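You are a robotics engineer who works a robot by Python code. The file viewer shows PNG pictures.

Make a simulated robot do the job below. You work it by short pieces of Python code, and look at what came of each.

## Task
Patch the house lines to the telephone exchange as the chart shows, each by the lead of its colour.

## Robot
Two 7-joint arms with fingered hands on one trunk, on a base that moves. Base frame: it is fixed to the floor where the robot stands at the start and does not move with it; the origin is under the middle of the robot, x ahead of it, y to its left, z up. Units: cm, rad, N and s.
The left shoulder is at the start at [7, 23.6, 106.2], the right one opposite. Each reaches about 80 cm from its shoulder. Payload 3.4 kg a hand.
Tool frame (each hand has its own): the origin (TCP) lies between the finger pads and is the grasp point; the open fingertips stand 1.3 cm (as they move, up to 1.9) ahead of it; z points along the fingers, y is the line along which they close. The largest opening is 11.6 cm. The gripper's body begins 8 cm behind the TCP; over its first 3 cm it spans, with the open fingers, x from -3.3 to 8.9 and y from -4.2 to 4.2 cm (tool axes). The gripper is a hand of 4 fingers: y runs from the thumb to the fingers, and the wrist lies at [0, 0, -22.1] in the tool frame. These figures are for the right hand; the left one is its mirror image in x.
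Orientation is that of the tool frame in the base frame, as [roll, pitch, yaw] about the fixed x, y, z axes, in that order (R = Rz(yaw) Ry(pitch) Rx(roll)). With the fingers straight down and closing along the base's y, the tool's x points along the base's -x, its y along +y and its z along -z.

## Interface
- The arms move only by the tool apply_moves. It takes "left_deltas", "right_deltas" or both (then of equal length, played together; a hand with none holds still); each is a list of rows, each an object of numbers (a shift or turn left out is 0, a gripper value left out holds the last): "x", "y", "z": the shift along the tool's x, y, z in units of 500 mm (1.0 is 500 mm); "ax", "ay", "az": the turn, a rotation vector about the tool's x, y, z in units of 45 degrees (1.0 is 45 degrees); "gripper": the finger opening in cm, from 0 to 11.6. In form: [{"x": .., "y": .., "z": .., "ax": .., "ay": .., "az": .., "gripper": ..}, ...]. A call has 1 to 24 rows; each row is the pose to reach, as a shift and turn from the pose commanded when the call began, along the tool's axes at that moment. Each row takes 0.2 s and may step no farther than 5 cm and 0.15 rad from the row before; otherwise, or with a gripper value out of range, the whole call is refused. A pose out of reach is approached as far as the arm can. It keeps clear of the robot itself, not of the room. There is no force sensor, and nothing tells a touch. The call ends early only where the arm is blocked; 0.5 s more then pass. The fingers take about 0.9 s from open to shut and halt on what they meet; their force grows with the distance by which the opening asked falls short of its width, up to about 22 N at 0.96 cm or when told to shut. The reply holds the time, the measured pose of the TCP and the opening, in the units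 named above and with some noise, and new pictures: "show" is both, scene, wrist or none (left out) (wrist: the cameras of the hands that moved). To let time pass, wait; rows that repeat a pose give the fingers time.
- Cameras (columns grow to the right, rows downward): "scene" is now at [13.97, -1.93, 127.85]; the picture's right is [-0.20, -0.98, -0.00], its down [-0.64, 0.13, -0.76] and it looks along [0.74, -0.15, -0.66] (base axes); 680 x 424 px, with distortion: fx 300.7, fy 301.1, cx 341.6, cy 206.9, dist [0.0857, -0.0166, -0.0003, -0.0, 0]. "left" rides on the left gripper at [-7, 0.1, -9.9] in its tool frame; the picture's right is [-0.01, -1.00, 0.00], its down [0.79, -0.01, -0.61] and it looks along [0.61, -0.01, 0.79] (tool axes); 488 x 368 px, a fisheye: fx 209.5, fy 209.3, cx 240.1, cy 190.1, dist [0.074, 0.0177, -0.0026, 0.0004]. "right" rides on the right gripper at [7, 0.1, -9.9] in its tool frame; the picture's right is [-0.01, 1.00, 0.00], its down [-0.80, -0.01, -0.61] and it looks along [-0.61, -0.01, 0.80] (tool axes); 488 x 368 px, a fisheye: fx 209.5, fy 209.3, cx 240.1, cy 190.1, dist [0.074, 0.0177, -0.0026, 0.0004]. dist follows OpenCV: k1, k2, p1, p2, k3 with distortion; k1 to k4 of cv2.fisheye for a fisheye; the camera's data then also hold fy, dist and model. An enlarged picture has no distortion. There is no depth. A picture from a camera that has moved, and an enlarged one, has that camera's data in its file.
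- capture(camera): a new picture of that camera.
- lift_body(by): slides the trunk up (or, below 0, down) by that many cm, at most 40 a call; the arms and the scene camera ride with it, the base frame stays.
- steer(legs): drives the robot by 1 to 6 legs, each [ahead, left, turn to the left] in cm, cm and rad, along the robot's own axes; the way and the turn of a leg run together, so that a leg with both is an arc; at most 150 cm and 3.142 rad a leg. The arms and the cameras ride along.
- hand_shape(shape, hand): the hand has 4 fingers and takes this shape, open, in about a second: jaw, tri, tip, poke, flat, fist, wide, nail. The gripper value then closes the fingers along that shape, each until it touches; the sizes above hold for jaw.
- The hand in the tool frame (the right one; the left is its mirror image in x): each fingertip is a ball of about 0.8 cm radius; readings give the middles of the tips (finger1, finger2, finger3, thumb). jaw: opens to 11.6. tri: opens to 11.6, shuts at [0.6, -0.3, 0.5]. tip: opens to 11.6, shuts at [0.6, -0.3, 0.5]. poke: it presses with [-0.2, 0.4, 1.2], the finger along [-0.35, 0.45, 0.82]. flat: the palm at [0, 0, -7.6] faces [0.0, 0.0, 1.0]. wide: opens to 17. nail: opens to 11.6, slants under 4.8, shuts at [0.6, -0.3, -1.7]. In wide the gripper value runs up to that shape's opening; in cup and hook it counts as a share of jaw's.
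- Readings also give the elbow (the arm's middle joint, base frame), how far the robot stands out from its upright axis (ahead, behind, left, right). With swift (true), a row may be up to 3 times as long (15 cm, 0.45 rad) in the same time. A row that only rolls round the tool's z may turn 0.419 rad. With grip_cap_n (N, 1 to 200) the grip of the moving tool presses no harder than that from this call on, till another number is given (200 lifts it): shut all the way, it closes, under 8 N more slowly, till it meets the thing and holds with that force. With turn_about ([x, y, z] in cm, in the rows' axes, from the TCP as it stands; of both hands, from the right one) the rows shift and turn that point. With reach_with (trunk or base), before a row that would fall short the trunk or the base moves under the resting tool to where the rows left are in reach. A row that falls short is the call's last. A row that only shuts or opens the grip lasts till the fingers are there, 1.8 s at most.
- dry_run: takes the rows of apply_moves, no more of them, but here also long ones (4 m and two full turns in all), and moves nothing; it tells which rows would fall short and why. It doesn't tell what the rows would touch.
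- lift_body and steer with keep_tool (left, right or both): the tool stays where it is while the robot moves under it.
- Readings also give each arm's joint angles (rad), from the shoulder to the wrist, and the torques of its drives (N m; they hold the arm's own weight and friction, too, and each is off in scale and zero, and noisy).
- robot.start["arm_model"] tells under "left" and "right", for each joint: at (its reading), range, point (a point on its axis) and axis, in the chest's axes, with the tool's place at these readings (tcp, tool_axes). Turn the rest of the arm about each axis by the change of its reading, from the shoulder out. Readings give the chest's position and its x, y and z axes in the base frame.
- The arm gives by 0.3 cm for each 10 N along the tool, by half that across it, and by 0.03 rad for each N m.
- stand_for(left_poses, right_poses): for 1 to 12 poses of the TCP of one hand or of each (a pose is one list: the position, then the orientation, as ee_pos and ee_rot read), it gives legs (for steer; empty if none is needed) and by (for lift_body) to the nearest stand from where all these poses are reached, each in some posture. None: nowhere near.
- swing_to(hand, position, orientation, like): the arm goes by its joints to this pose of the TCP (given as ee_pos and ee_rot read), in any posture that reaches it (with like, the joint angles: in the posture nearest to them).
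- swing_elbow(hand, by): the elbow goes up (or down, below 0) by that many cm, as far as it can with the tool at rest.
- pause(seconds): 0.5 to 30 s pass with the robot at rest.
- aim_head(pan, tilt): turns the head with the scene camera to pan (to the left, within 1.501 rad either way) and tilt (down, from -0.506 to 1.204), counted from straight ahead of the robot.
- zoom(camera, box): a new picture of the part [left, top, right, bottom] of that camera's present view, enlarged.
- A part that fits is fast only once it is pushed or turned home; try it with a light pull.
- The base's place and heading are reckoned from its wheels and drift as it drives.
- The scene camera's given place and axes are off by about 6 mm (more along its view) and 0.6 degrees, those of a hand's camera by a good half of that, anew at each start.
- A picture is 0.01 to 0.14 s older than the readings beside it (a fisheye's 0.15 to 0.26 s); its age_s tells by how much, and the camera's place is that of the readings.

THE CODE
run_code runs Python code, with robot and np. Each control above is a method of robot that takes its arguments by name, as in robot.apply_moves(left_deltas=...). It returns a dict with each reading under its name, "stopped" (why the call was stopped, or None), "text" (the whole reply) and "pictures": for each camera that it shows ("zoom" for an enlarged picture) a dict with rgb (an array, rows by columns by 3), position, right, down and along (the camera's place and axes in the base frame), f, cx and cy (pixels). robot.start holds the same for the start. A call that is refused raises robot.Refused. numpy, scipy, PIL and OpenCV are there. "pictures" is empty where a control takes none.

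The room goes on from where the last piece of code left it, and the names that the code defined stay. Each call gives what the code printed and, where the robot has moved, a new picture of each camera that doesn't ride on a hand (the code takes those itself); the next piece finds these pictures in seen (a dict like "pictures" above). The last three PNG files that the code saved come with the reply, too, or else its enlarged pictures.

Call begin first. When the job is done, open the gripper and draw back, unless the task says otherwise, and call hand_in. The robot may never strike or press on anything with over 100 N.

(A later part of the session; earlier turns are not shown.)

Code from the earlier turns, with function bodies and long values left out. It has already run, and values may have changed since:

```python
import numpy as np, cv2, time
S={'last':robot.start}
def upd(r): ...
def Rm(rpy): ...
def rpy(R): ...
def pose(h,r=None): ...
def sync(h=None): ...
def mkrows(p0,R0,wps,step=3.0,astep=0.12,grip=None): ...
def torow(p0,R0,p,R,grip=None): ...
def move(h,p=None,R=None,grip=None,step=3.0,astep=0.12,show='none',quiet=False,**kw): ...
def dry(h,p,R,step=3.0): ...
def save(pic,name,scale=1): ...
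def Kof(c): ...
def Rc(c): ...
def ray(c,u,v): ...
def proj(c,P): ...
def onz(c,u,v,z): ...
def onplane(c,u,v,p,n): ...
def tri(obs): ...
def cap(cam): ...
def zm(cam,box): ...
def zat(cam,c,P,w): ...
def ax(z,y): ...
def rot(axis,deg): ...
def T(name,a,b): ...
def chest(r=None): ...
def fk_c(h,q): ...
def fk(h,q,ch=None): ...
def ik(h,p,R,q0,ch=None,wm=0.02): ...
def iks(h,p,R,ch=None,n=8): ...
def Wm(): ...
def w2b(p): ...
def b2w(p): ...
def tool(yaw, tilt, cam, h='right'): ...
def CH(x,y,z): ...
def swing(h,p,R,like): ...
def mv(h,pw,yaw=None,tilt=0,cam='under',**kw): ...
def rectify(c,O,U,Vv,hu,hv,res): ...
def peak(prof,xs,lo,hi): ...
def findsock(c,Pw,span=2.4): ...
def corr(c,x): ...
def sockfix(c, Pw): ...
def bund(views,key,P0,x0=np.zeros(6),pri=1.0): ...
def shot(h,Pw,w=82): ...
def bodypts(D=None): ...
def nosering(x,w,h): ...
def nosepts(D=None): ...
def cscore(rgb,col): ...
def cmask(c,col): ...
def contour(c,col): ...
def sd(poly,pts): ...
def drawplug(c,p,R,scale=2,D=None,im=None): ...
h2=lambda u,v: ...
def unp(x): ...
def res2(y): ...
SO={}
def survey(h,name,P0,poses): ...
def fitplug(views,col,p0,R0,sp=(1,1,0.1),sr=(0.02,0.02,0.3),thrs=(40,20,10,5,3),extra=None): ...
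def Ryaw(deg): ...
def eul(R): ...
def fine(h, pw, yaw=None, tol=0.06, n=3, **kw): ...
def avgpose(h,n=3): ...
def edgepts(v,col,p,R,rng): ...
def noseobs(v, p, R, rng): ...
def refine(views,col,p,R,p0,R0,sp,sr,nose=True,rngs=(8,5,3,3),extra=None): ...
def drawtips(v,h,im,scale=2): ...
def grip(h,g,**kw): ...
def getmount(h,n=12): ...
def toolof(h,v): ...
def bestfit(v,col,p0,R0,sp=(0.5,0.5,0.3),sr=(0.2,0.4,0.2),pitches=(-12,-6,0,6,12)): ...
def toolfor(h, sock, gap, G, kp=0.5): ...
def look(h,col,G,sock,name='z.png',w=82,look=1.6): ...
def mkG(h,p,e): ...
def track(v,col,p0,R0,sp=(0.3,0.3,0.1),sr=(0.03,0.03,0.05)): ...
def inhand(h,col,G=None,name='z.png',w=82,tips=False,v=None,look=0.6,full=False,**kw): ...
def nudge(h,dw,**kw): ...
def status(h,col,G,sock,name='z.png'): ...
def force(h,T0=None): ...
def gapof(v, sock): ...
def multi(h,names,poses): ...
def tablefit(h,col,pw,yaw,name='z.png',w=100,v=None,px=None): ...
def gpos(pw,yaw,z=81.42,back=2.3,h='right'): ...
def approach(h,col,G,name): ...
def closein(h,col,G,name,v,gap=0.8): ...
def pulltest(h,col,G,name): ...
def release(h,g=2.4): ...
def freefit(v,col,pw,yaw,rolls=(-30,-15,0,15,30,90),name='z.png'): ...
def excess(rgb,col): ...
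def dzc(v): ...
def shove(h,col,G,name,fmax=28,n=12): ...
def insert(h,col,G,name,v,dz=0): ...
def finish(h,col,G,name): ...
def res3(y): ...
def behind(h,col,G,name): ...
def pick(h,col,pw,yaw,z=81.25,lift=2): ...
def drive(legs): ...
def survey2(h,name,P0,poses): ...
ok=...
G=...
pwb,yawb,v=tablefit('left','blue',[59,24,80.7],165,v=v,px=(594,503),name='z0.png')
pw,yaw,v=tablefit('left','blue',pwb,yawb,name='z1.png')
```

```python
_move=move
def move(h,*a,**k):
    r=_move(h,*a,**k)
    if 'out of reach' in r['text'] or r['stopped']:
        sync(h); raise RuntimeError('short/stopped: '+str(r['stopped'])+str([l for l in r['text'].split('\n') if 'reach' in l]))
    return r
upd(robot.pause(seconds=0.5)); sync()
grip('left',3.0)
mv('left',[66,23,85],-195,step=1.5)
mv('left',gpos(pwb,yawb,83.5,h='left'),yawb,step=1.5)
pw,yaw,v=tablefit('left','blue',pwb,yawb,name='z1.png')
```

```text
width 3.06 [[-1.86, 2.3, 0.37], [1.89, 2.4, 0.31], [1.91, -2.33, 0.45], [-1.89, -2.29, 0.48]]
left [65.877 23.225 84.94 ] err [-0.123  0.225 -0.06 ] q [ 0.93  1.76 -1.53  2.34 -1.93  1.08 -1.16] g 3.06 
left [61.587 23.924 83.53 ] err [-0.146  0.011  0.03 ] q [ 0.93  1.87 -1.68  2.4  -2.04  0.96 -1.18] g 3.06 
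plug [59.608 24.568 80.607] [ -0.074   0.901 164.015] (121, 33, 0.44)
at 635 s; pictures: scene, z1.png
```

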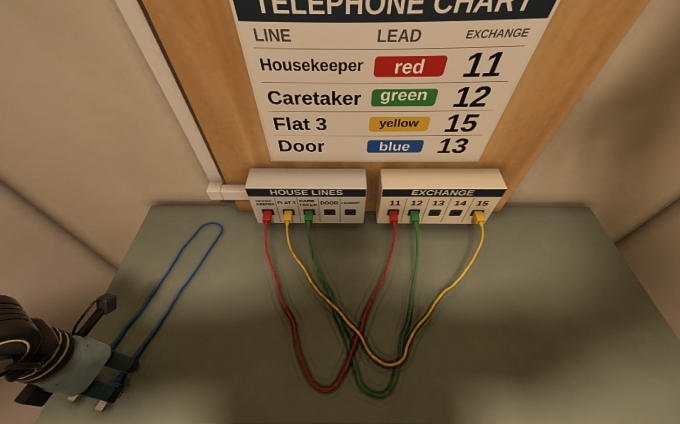

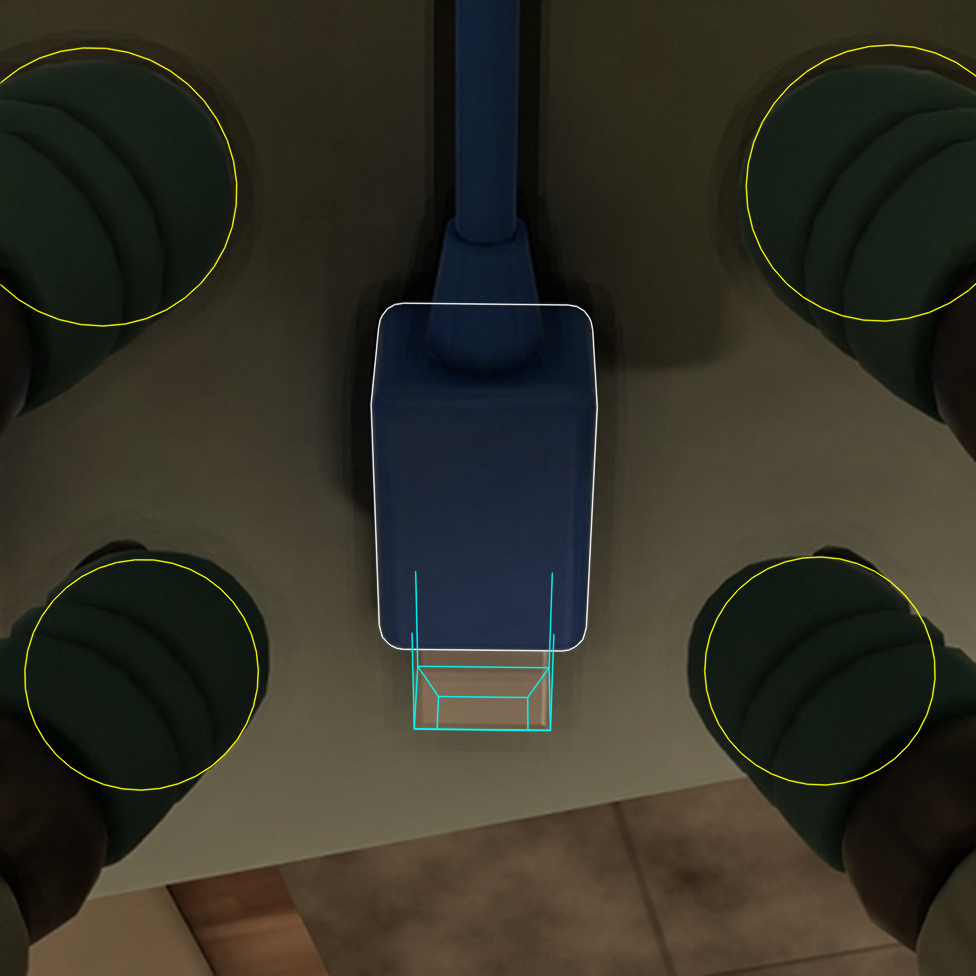

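```python
G,v=pick('left','blue',pw,yaw)
mv('left',[66,19,85],-180,step=1.2,astep=0.1)
mv('left',[71,9,90],-135,step=1.5,astep=0.1); save(cap('scene'),'a.png')
mv('left',[75,-4,93],-85,step=1.5,astep=0.1); save(cap('left'),'l.png',1.5)
```

```text
left at [61.69  23.961 81.423] err [-0.081  0.013  0.173] eul [179.966   0.057 163.923] g 2.9
width 2.15 [[-1.88, 1.98, 0.5], [1.85, 2.0, 0.51], [1.93, -1.92, 0.47], [-1.91, -2.02, 0.43]]
width 1.15 [[-1.98, 0.69, 0.19], [1.91, 1.16, 0.43], [2.0, -1.53, 0.53], [-1.94, -1.03, 0.25]]
plug [59.604 24.485 82.35 ] [ -0.615   1.672 163.549] (112, 31, 0.48) in tool [2.282 0.017 0.82 ] [-0.241  1.462 -0.233]
left [65.959 19.063 85.04 ] err [-0.041  0.063  0.04 ] q [ 0.98  1.66 -1.58  2.4  -2.01  1.14 -0.73] g 1.15 
left [70.739  9.076 89.9  ] err [-0.261  0.076 -0.1  ] q [ 1.08  1.25 -1.41  2.38 -1.91  1.47  0.34] g 1.15 
left [75.004 -4.016 92.92 ] err [ 0.004 -0.016 -0.08 ] q [ 1.16  0.69 -1.35  2.14 -1.87  1.7   1.48] g 1.15
at 649 s; pictures: scene, z.png, a.png, l.png
```

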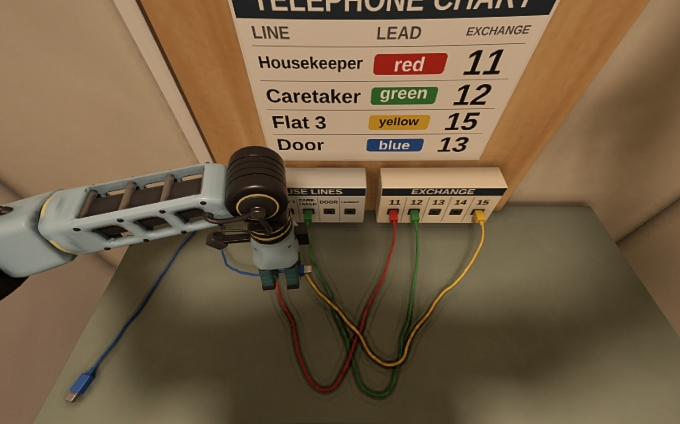

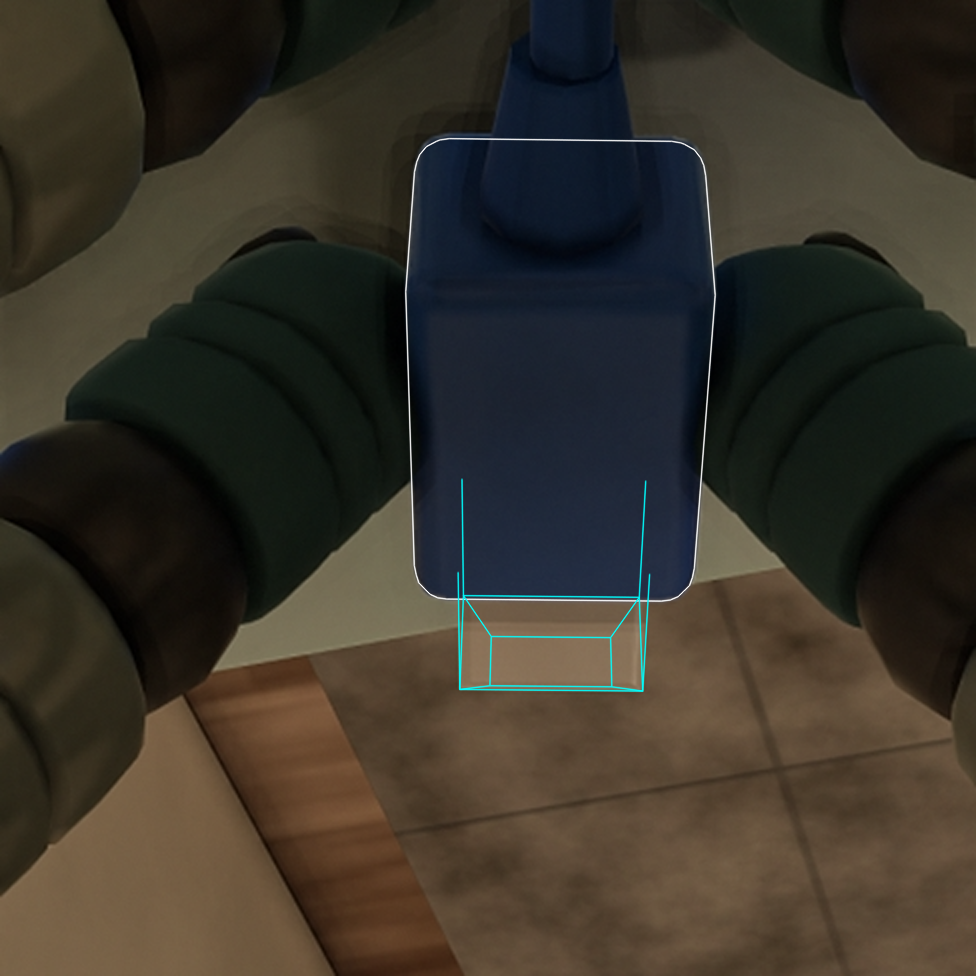

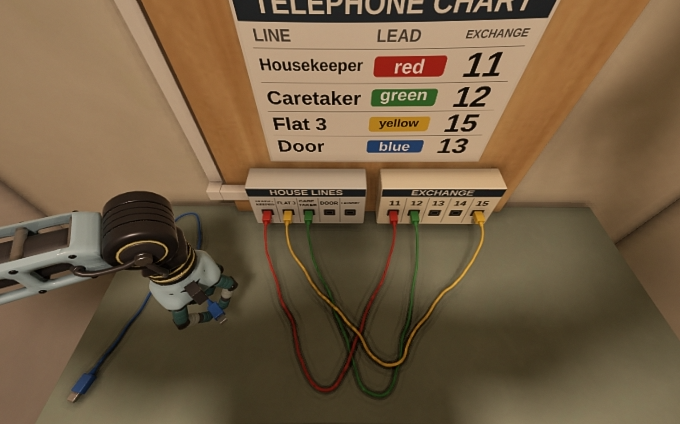

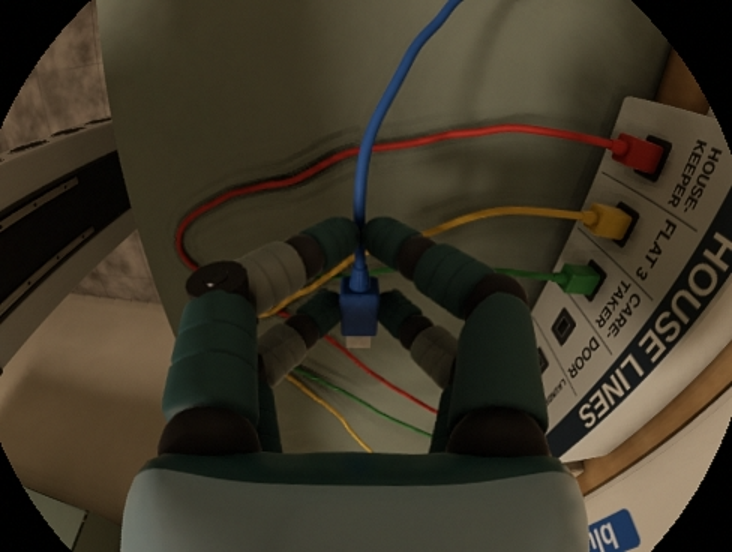

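```python
mv('left',[79,-10,92],-40,step=1.5,astep=0.1)
mv('left',[82,-11.2,89.5],-3,step=1.5,astep=0.1)
G,v=inhand('left','blue',G,full=True,name='z0.png')
G,v=approach('left','blue',G,'DO')
G,v=closein('left','blue',G,'DO',v); save(v['full'],'l.png',1.5); print(force('left'))
```

```text
left [ 78.844 -10.097  91.9  ] err [-0.156 -0.097 -0.1  ] q [ 1.13  0.43 -1.32  1.85 -1.95  1.73  2.21] g 1.14 
left [ 81.993 -11.141  89.51 ] err [-0.007  0.059  0.01 ] q [ 1.06  0.34 -1.28  1.68 -2.04  1.71  2.74] g 1.14 
plug [ 84.268 -11.206  88.711] [-0.633  1.927 -3.615] (112, 30, 0.45) in tool [2.278 0.018 0.83 ] [-0.529  1.902 -0.449]
plug [ 85.363 -10.906  87.533] [ 0.412  0.887 -0.341] (111, 30, 0.45) in tool [2.273 0.02  0.83 ] [-0.578  2.075 -0.484]
plug [ 87.494 -11.081  87.563] [ 0.232  0.803 -0.418] (115, 30, 0.46) in tool [2.288 0.023 0.853] [-0.582  1.946 -0.499]
tip [ 90.093 -11.1    87.526] socket here [ 92.057 -11.199  87.365] w,h,score 1.358 0.975 0.9 tip-socket [-1.964  0.099  0.161]
plug [ 88.683 -11.179  87.387] [ 0.243  0.838 -0.505] (113, 30, 0.46) in tool [2.28  0.023 0.84 ] [-0.621  1.99  -0.497]
tip [ 91.282 -11.202  87.349] socket here [ 92.057 -11.158  87.296] w,h,score 1.352 1.185 0.65 tip-socket [-0.775 -0.044  0.054]
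[ 0.162 -0.019]
at 663 s; pictures: scene, z1.png, z.png, l.png
```

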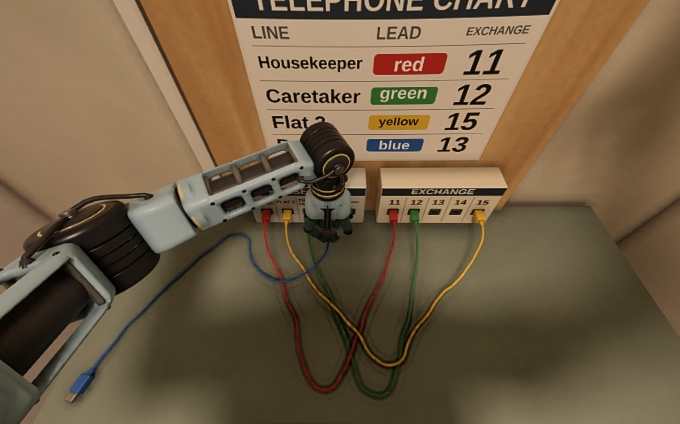

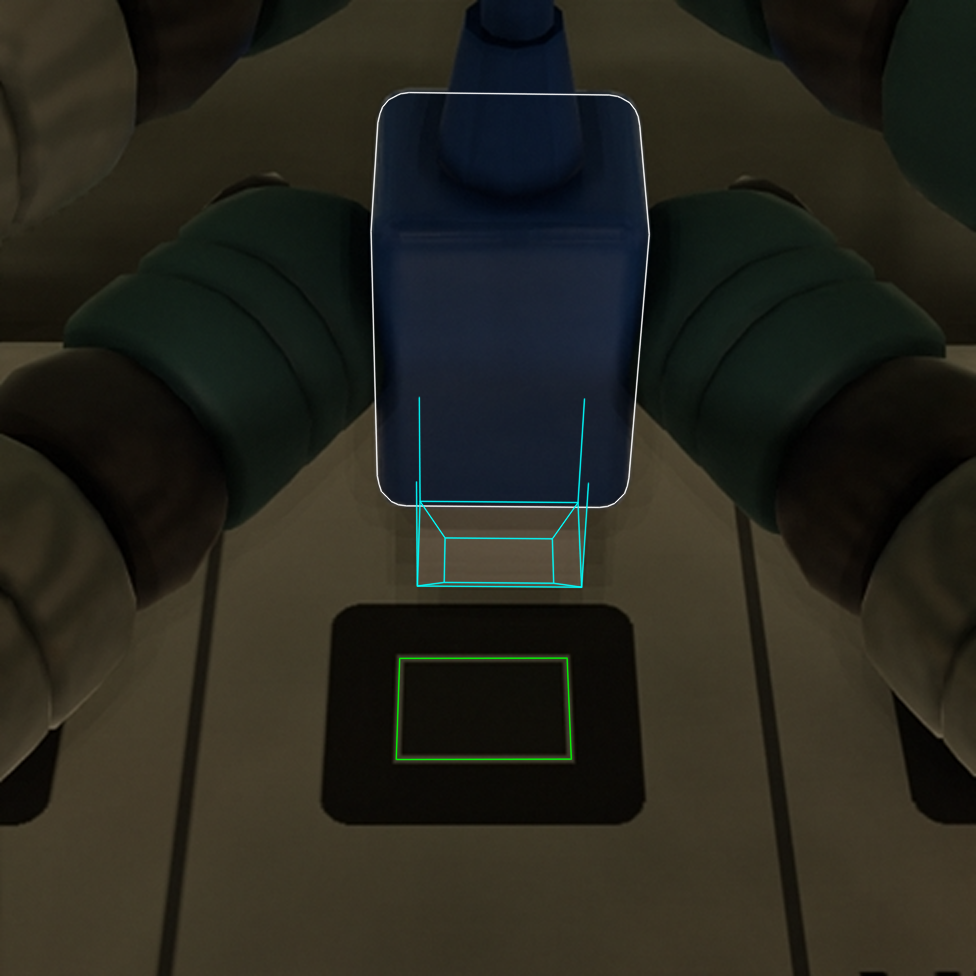

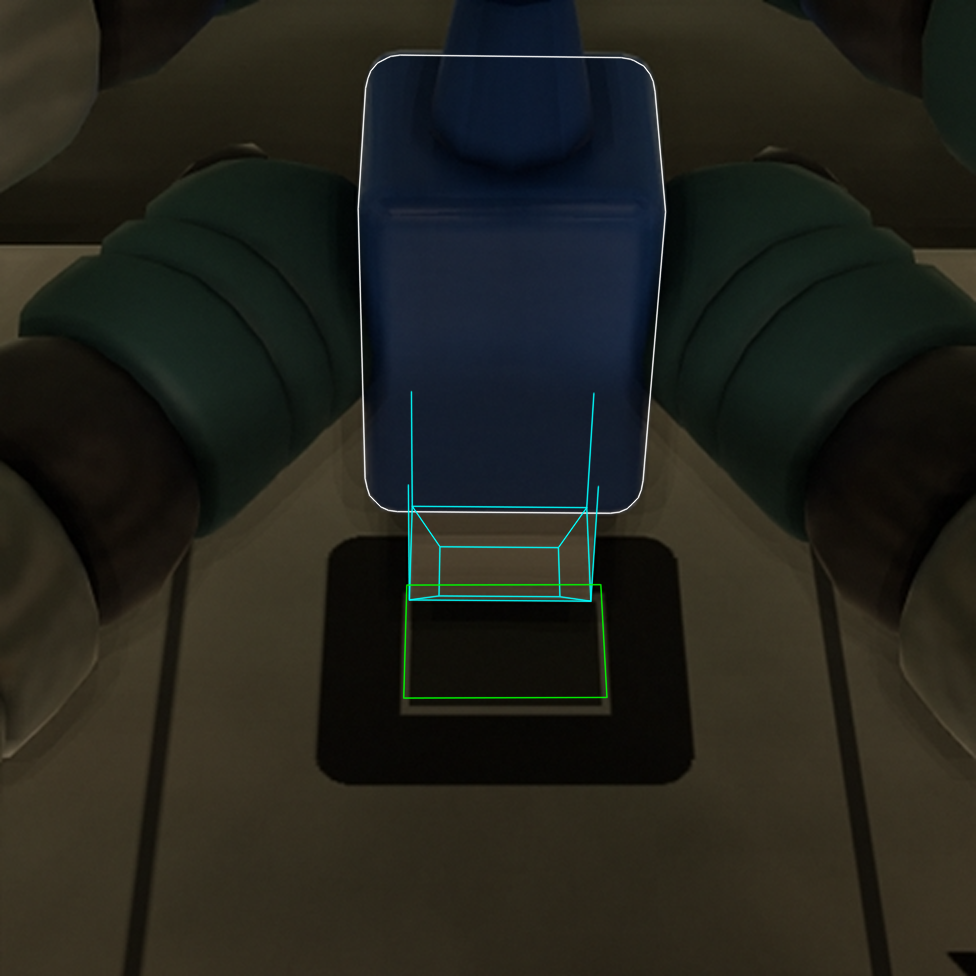

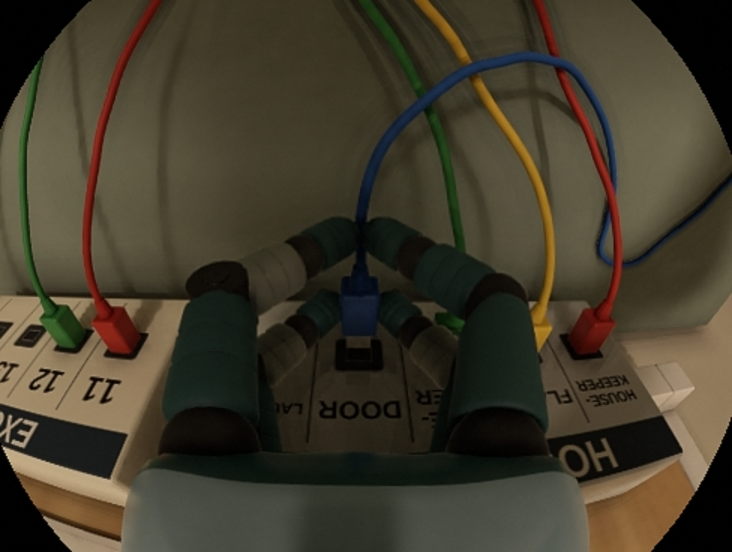

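```python
G,v,ok=insert('left','blue',G,'DO',v,dz=0.05); print(ok)
if not ok and v.get('gap',9)<0.6: G,v,ok=finish('left','blue',G,'DO')
if ok: G,v,g=pulltest('left','blue',G,'DO')
```

```text
F0 [ 0.162 -0.019]
0.5 in [ 1.574 -0.308]
plug [ 90.175 -11.284  87.311] [ 0.22   0.16  -0.481] (114, 10, 0.49) in tool [2.249 0.017 0.852] [-0.586  1.173 -0.503]
   F [ 3.672 -0.048] gap 0.821
plug [ 90.307 -11.091  87.366] [ 0.262 -0.245 -0.502] (117, 6, 0.52) in tool [2.262 0.02  0.873] [-0.561  0.861 -0.528]
   F [3.386 0.026] gap 0.583
plug [ 90.421 -11.12   87.355] [ 0.16  -0.464 -0.484] (116, 2, 0.52) in tool [2.242 0.017 0.864] [-0.686  0.585 -0.567]
   F [ 5.347 -0.168] gap 0.511
plug [ 90.52  -11.173  87.263] [-0.054 -0.622 -0.384] (118, 0, 0.51) in tool [2.229 0.009 0.873] [-0.89   0.349 -0.454]
   F [ 7.907 -0.225] gap 0.444
plug [ 90.528 -11.249  87.312] [ 0.037 -2.132 -0.008] (120, 17, 0.51) in tool [2.207 0.017 0.885] [-0.764 -1.085 -0.097]
   F [11.336 -0.684] gap 0.361
plug [ 90.962 -11.138  87.355] [ 0.11  -1.078 -0.132] (120, 0, 0.49) in tool [2.222 0.019 0.911] [-0.715 -0.101 -0.204]
   F [ 8.771 -0.482] gap 0.061
plug [ 90.967 -11.149  87.362] [-0.152 -0.698  0.156] (119, 0, 0.49) in tool [2.199 0.035 0.922] [-0.97   0.273  0.067]
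   F [ 8.695 -0.784] gap 0.058
plug [ 90.977 -11.251  87.293] [-0.164 -0.5   -0.113] (119, 0, 0.49) in tool [2.153 0.027 0.936] [-1.019  0.438 -0.131]
   F [11.133 -1.416] gap 0.003
plug [ 90.963 -11.205  87.297] [-0.307 -0.37  -0.251] (120, 0, 0.49) in tool [1.97  0.017 0.941] [-1.17   0.517 -0.315]
   F [11.177 -1.475] gap -0.001
plug [ 90.922 -11.332  87.283] [-0.304 -0.099 -0.25 ] (120, 0, 0.48) in tool [1.869 0.014 0.951] [-1.188  0.77  -0.325]
   F [12.862 -1.533] gap 0.017
True
plug [ 90.819 -11.208  87.214] [-0.336 -0.942 -0.298] (120, 0, 0.47) in tool [2.008 0.029 0.937] [-1.102  0.277 -0.371]
pull [-4.772  0.559] gap 0.024
rest [0.691 0.012]
at 683 s; pictures: scene, z.png
```

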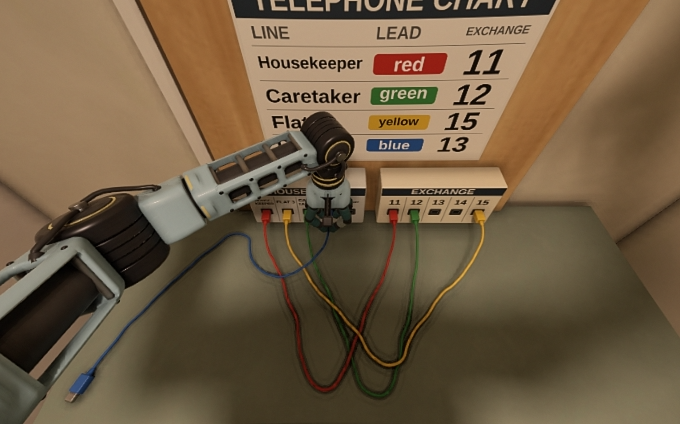

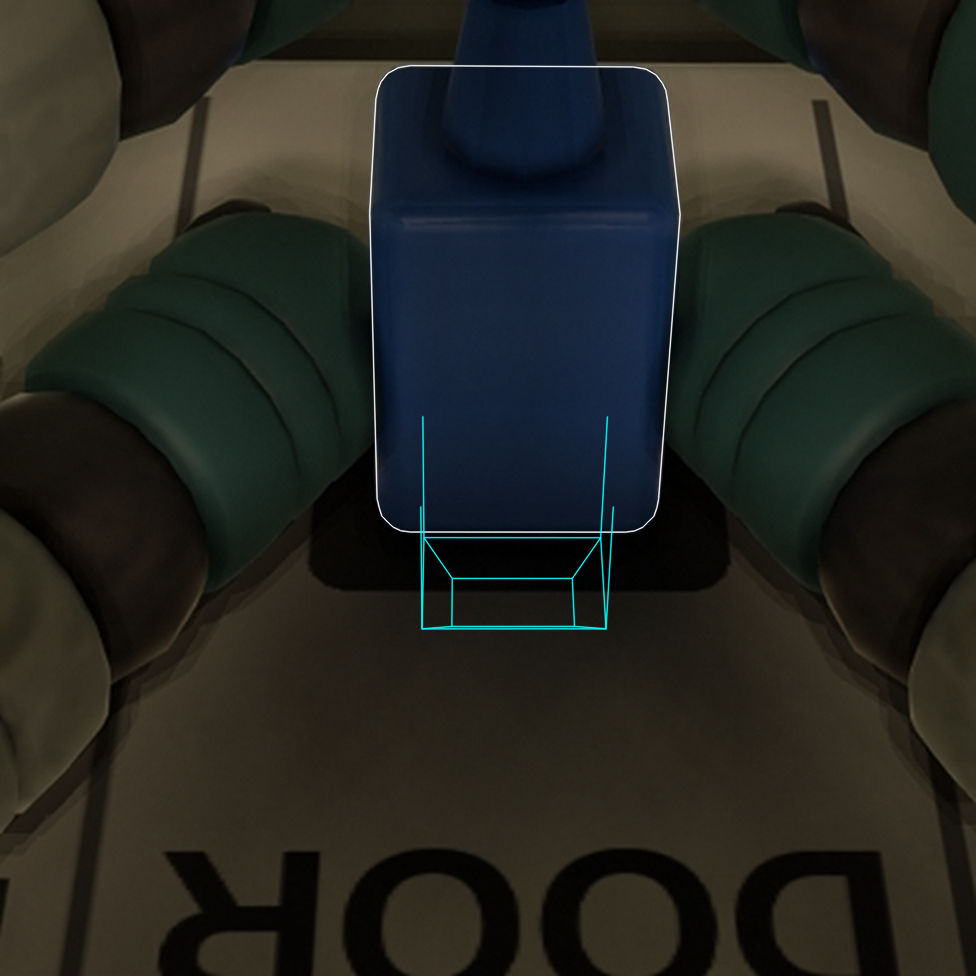

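```python
release('left',2.6)
v=shot('left',SO['DO'],150); save(v,'z0.png',1.2)
mv('left',[76,8,96],-100,grip=3.0)
mv('left',[68,26,88],-190)
mv('left',[64.5,28.5,86],-197,step=1.5); print(b2w(S['last']['left_elbow']),S['last']['stands out'])
v=shot('left',[61,29.7,80.7],130); save(v,'z.png',2); save(v['full'],'l.png',1.5)
```

```text
width 2.7 [[-1.88, 2.11, 0.55], [1.92, 2.16, 0.56], [1.9, -2.09, 0.4], [-1.73, -2.08, 0.38]]
[[-1.88, 2.11, 0.55], [1.92, 2.16, 0.56], [1.9, -2.09, 0.4], [-1.73, -2.08, 0.38]]
left [75.951  8.107 95.94 ] err [-0.049  0.107 -0.06 ] q [ 1.12  1.11 -1.18  2.24 -1.74  1.68  0.9 ] g 3.05 
left [67.996 26.279 88.15 ] err [-0.004  0.279  0.15 ] q [ 0.92  1.8  -1.38  2.27 -1.76  1.14 -1.23] g 3.06 
left [64.39  28.685 85.98 ] err [-0.11   0.185 -0.02 ] q [ 0.85  1.92 -1.46  2.28 -1.8   0.98 -1.42] g 3.06 
[ 40.381  36.49  125.64 ] [35.6, 26.3, 56.4, 44.8]
at 698 s; pictures: scene, z0.png, z.png, l.png
```

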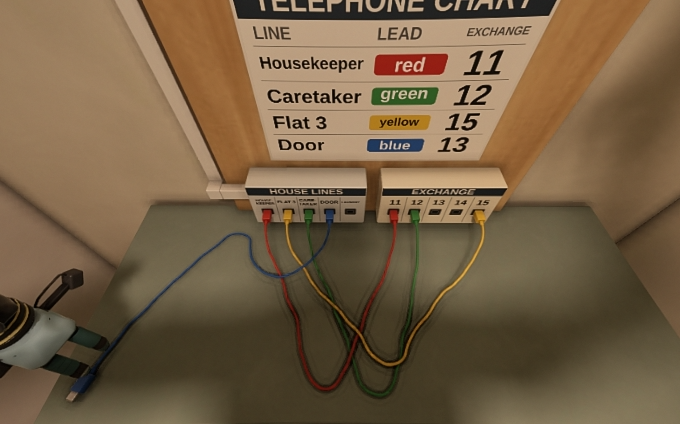

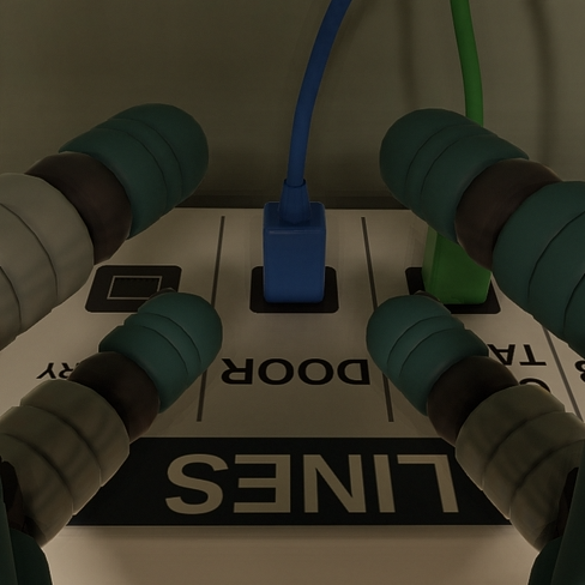

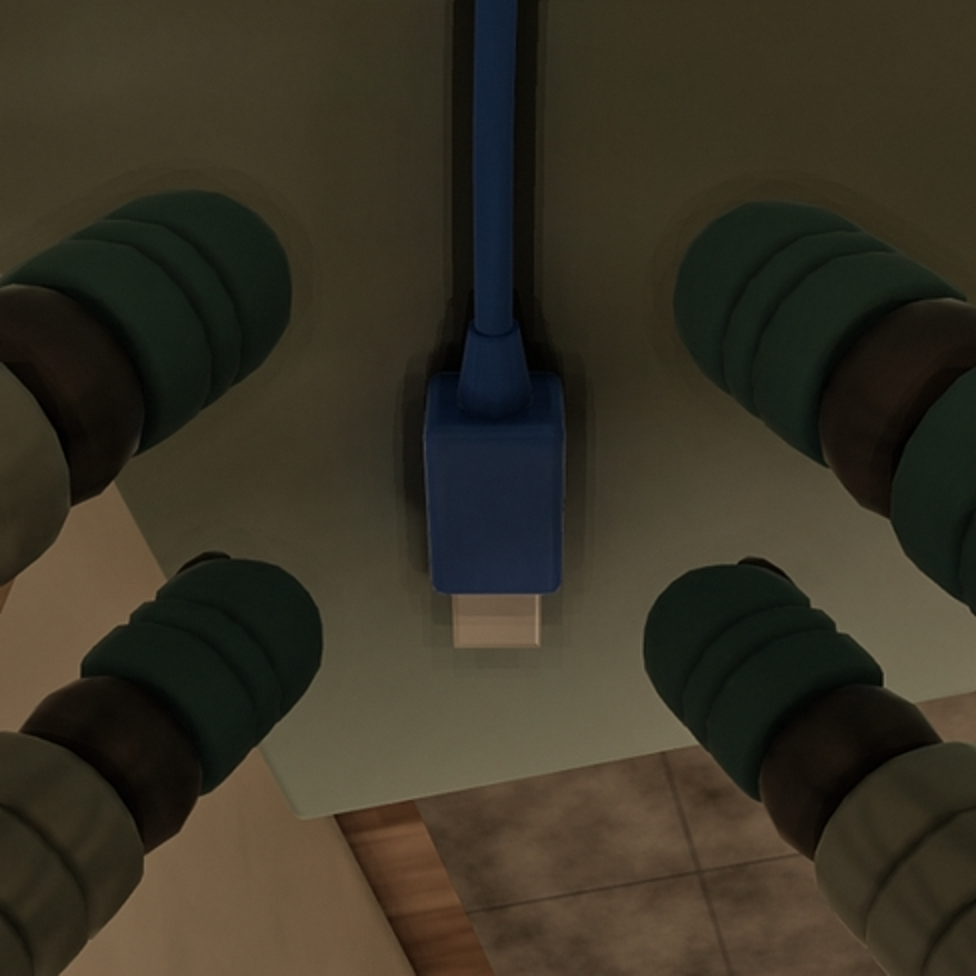

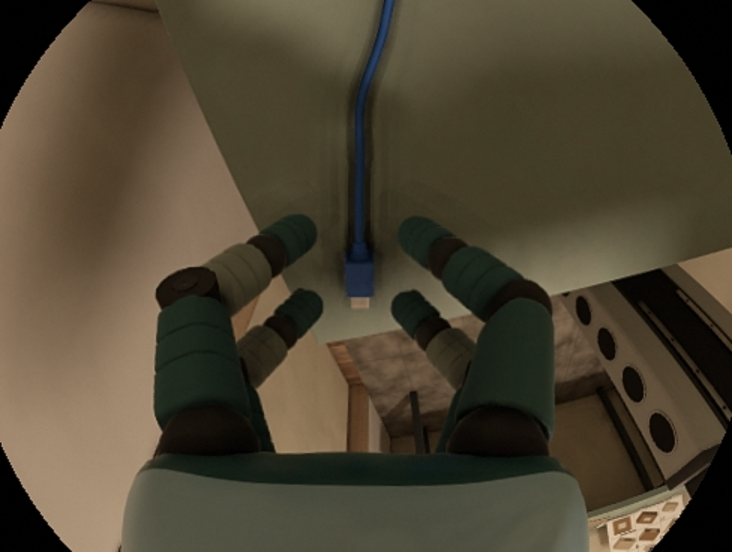

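```python
pw,yaw,v=tablefit('left','blue',[61,29.7,80.7],164,v=v,px=(495,484),name='z0.png')
mv('left',gpos(pw,yaw,83.5,h='left'),yaw,step=1.5)
pw,yaw,v=tablefit('left','blue',pw,yaw,name='z1.png')
pw[:2]-=0.12*np.array([np.cos(np.radians(yaw)),np.sin(np.radians(yaw))])
G,v=pick('left','blue',pw,yaw)
mv('left',[66,22,85.5],-185,step=1.2,astep=0.1)
mv('left',[68,10,88],-160,step=1.5,astep=0.1)
mv('left',[67,-3,92],-135,step=1.5,astep=0.1); save(cap('scene'),'a.png')
mv('left',[66,-14,95],-115,step=1.5,astep=0.1); print(force('left')); save(cap('left'),'l.png',1.5)
```

```text
plug [61.135 29.651 80.629] [ -0.032   1.419 164.321] (120, 33, 0.48)
left [63.287 29.168 83.48 ] err [-0.063  0.139 -0.02 ] q [ 0.81  1.89 -1.52  2.25 -1.86  0.9  -1.39] g 3.06 
plug [61.053 29.653 80.639] [ -0.126   0.655 164.239] (120, 33, 0.34)
left at [63.231 29.229 81.5  ] err [-0.103  0.22   0.25 ] eul [179.737   0.172 163.923] g 2.83
width 2.03 [[-2.0, 1.92, 0.54], [1.84, 1.94, 0.52], [1.96, -1.92, 0.45], [-1.88, -2.0, 0.45]]
width 1.07 [[-1.91, 0.78, 0.31], [1.93, 1.44, 0.4], [1.86, -1.41, 0.33], [-1.78, -0.94, 0.37]]
plug [61.024 29.906 82.25 ] [ -0.792  -0.065 163.11 ] (114, 17, 0.5) in tool [2.475 0.148 0.911] [-0.218 -0.142 -0.9  ]
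left [66.06  22.087 85.63 ] err [0.06  0.087 0.13 ] q [ 0.83  1.75 -1.41  2.37 -1.92  1.09 -0.94] g 0.63 
left [67.951 10.035 87.85 ] err [-0.049  0.035 -0.15 ] q [ 0.96  1.35 -1.4   2.46 -1.98  1.41 -0.09] g 0.58 
left [66.878 -3.045 91.97 ] err [-0.122 -0.045 -0.03 ] q [ 1.02  0.77 -1.34  2.42 -1.96  1.75  0.78] g 0.57 
left [ 65.891 -14.046  94.94 ] err [-0.109 -0.046 -0.06 ] q [ 1.26  0.31 -1.49  2.19 -1.83  1.73  1.4 ] g 0.58 
[-0.398 -0.405]
at 717 s; pictures: scene, z.png, a.png, l.png
```

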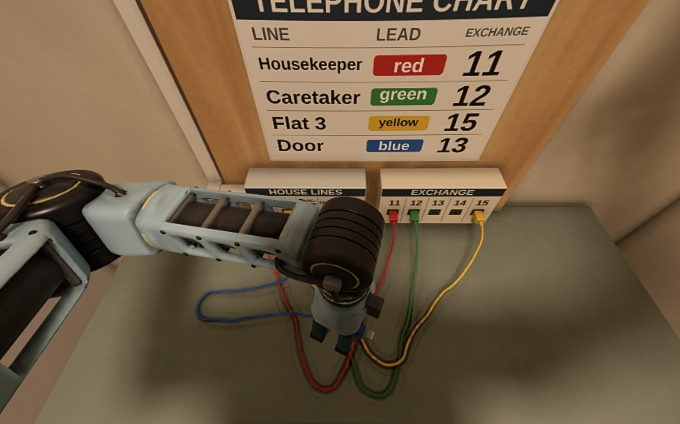

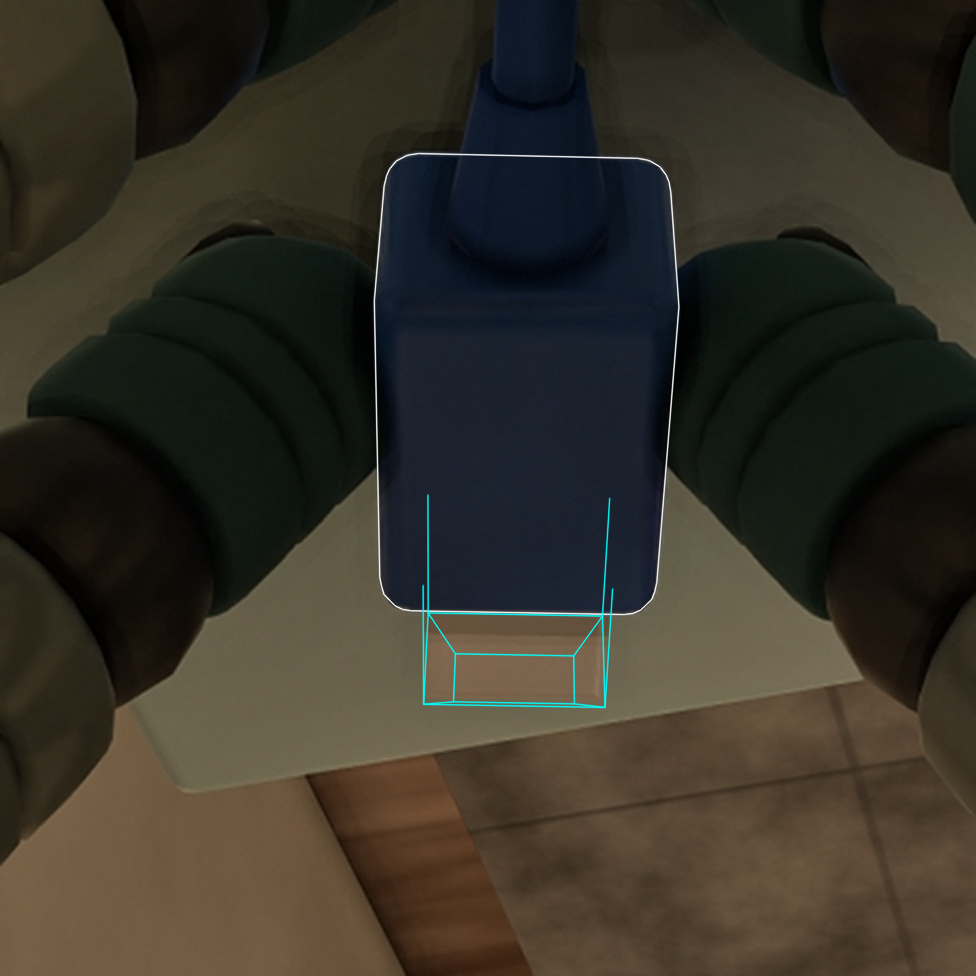

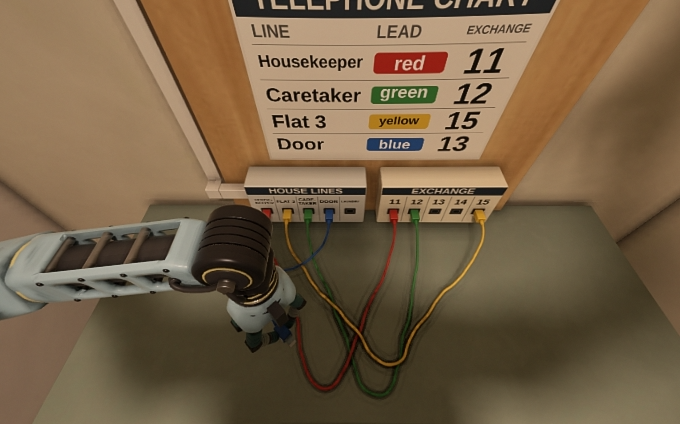

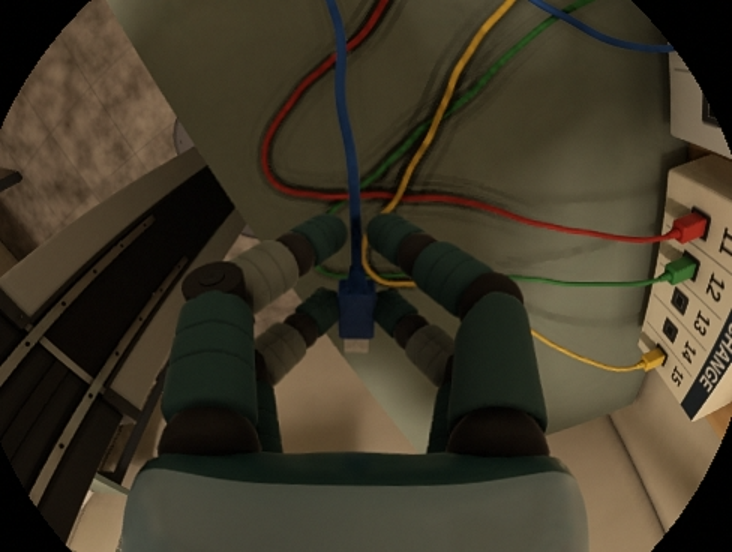

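```python
r=drive([[0,-17,0]]); print(force('left')); save(cap('scene'),'a.png')
mv('left',[73,-34,95],-60,step=1.5,astep=0.1)
mv('left',[80,-34.6,91],-12,step=1.5,astep=0.1)
mv('left',[82.5,-34.6,89],0,step=1.5,astep=0.1)
G,v=inhand('left','blue',G,full=True,name='z0.png')
P13=np.array([91.8,-34.6,87.5])
u=shot('left',P13,120); f=sockfix(u,P13); print(b2w(f['C']),f['w'],f['h'],f['sc']); save(u['full'],'l.png',1.5)
```

```text
stopped None base [ 38.641 -30.982 120.96 ] [35.04, -34.57, -0.094] [39.5, 26.3, 35.4, 45.0] left [ 66.079 -31.322  94.87 ]
[0.305 0.243]
left [ 73.001 -34.031  95.07 ] err [ 0.001 -0.031  0.07 ] q [ 1.28  0.23 -1.44  1.9  -1.82  1.72  2.15] g 0.58 
left [ 79.814 -34.53   91.09 ] err [-0.186  0.07   0.09 ] q [ 1.2   0.18 -1.42  1.6  -1.93  1.66  2.74] g 0.58 
left [ 82.39  -34.566  89.11 ] err [-0.11   0.034  0.11 ] q [ 1.18  0.14 -1.42  1.47 -1.97  1.62  2.85] g 0.58 
plug [ 84.927 -34.631  88.28 ] [ 0.191 -3.988 -0.199] (101, 31, 0.45) in tool [2.529 0.144 0.93 ] [ 0.017 -4.021 -0.171]
[ 91.8   -34.599  87.589] 1.3438832742662483 0.966956800735606 0.886347234249115
at 732 s; pictures: scene, a.png, z0.png, l.png
```

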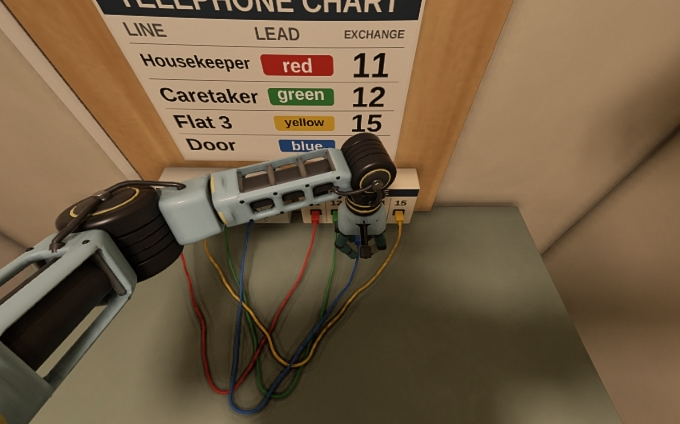

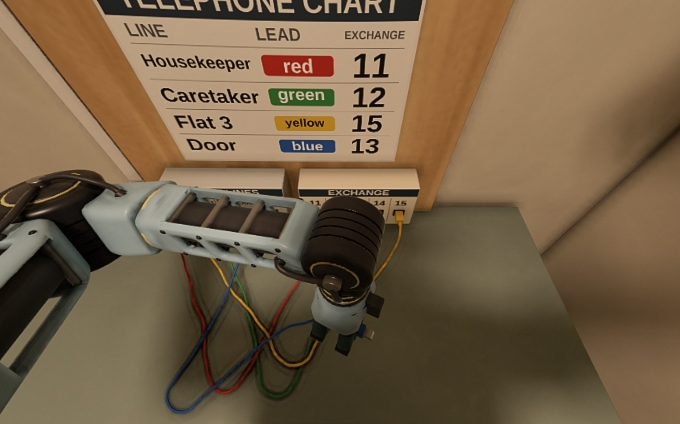

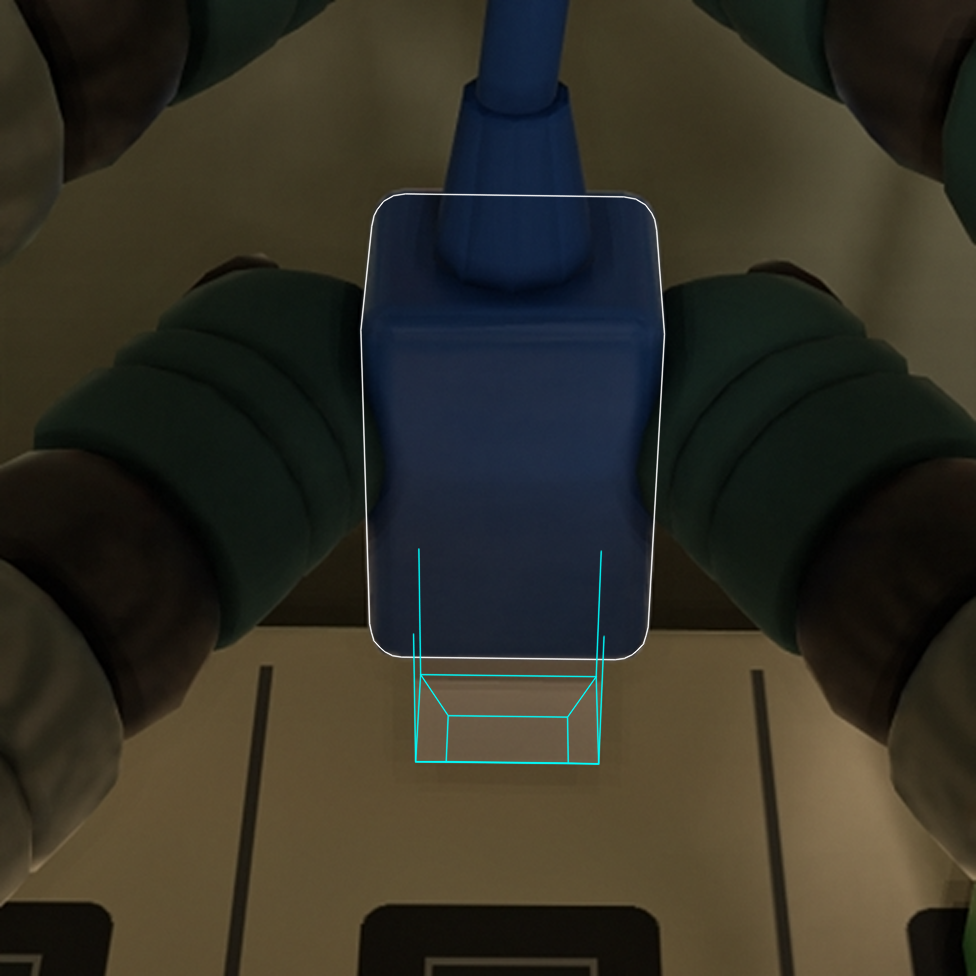

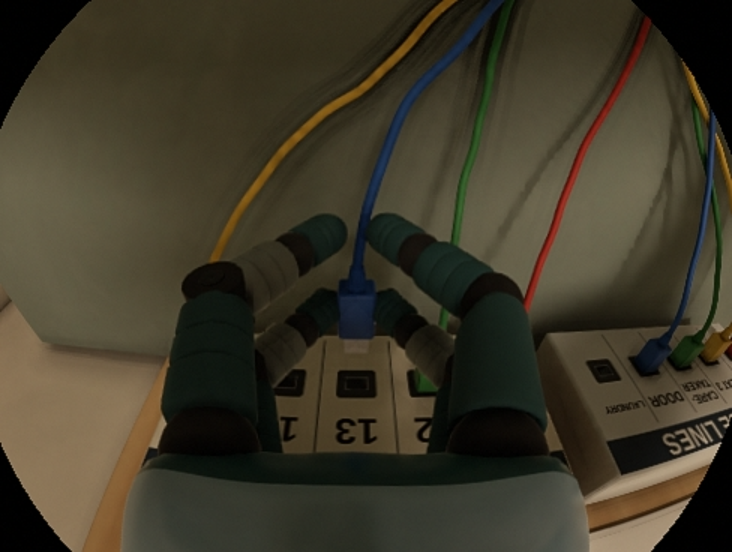

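```python
SO['13']=np.array([91.94,-34.6,87.45])
G,v=approach('left','blue',G,'13')
G,v=closein('left','blue',G,'13',v); print(force('left'))
```

```text
plug [ 85.216 -34.565  87.527] [-0.366 -2.05  -0.343] (101, 34, 0.44) in tool [2.539 0.146 0.943] [-0.064 -4.108 -0.219]
plug [ 87.351 -34.559  87.559] [-0.25  -2.183 -0.253] (104, 34, 0.45) in tool [2.534 0.146 0.939] [ 0.07  -4.138 -0.187]
tip [ 89.949 -34.571  87.658] socket here [ 91.94  -34.686  87.371] w,h,score 1.357 0.974 0.89 tip-socket [-1.991  0.115  0.286]
plug [ 88.663 -34.744  87.297] [-0.22  -2.108 -0.225] (102, 34, 0.44) in tool [2.523 0.142 0.922] [ 0.096 -4.181 -0.155]
tip [ 91.261 -34.754  87.392] socket here [ 91.94  -34.715  87.403] w,h,score 1.349 1.087 0.65 tip-socket [-0.679 -0.038 -0.011]
[-0.124 -0.16 ]
at 737 s; pictures: scene, z0.png, z1.png, z.png
```

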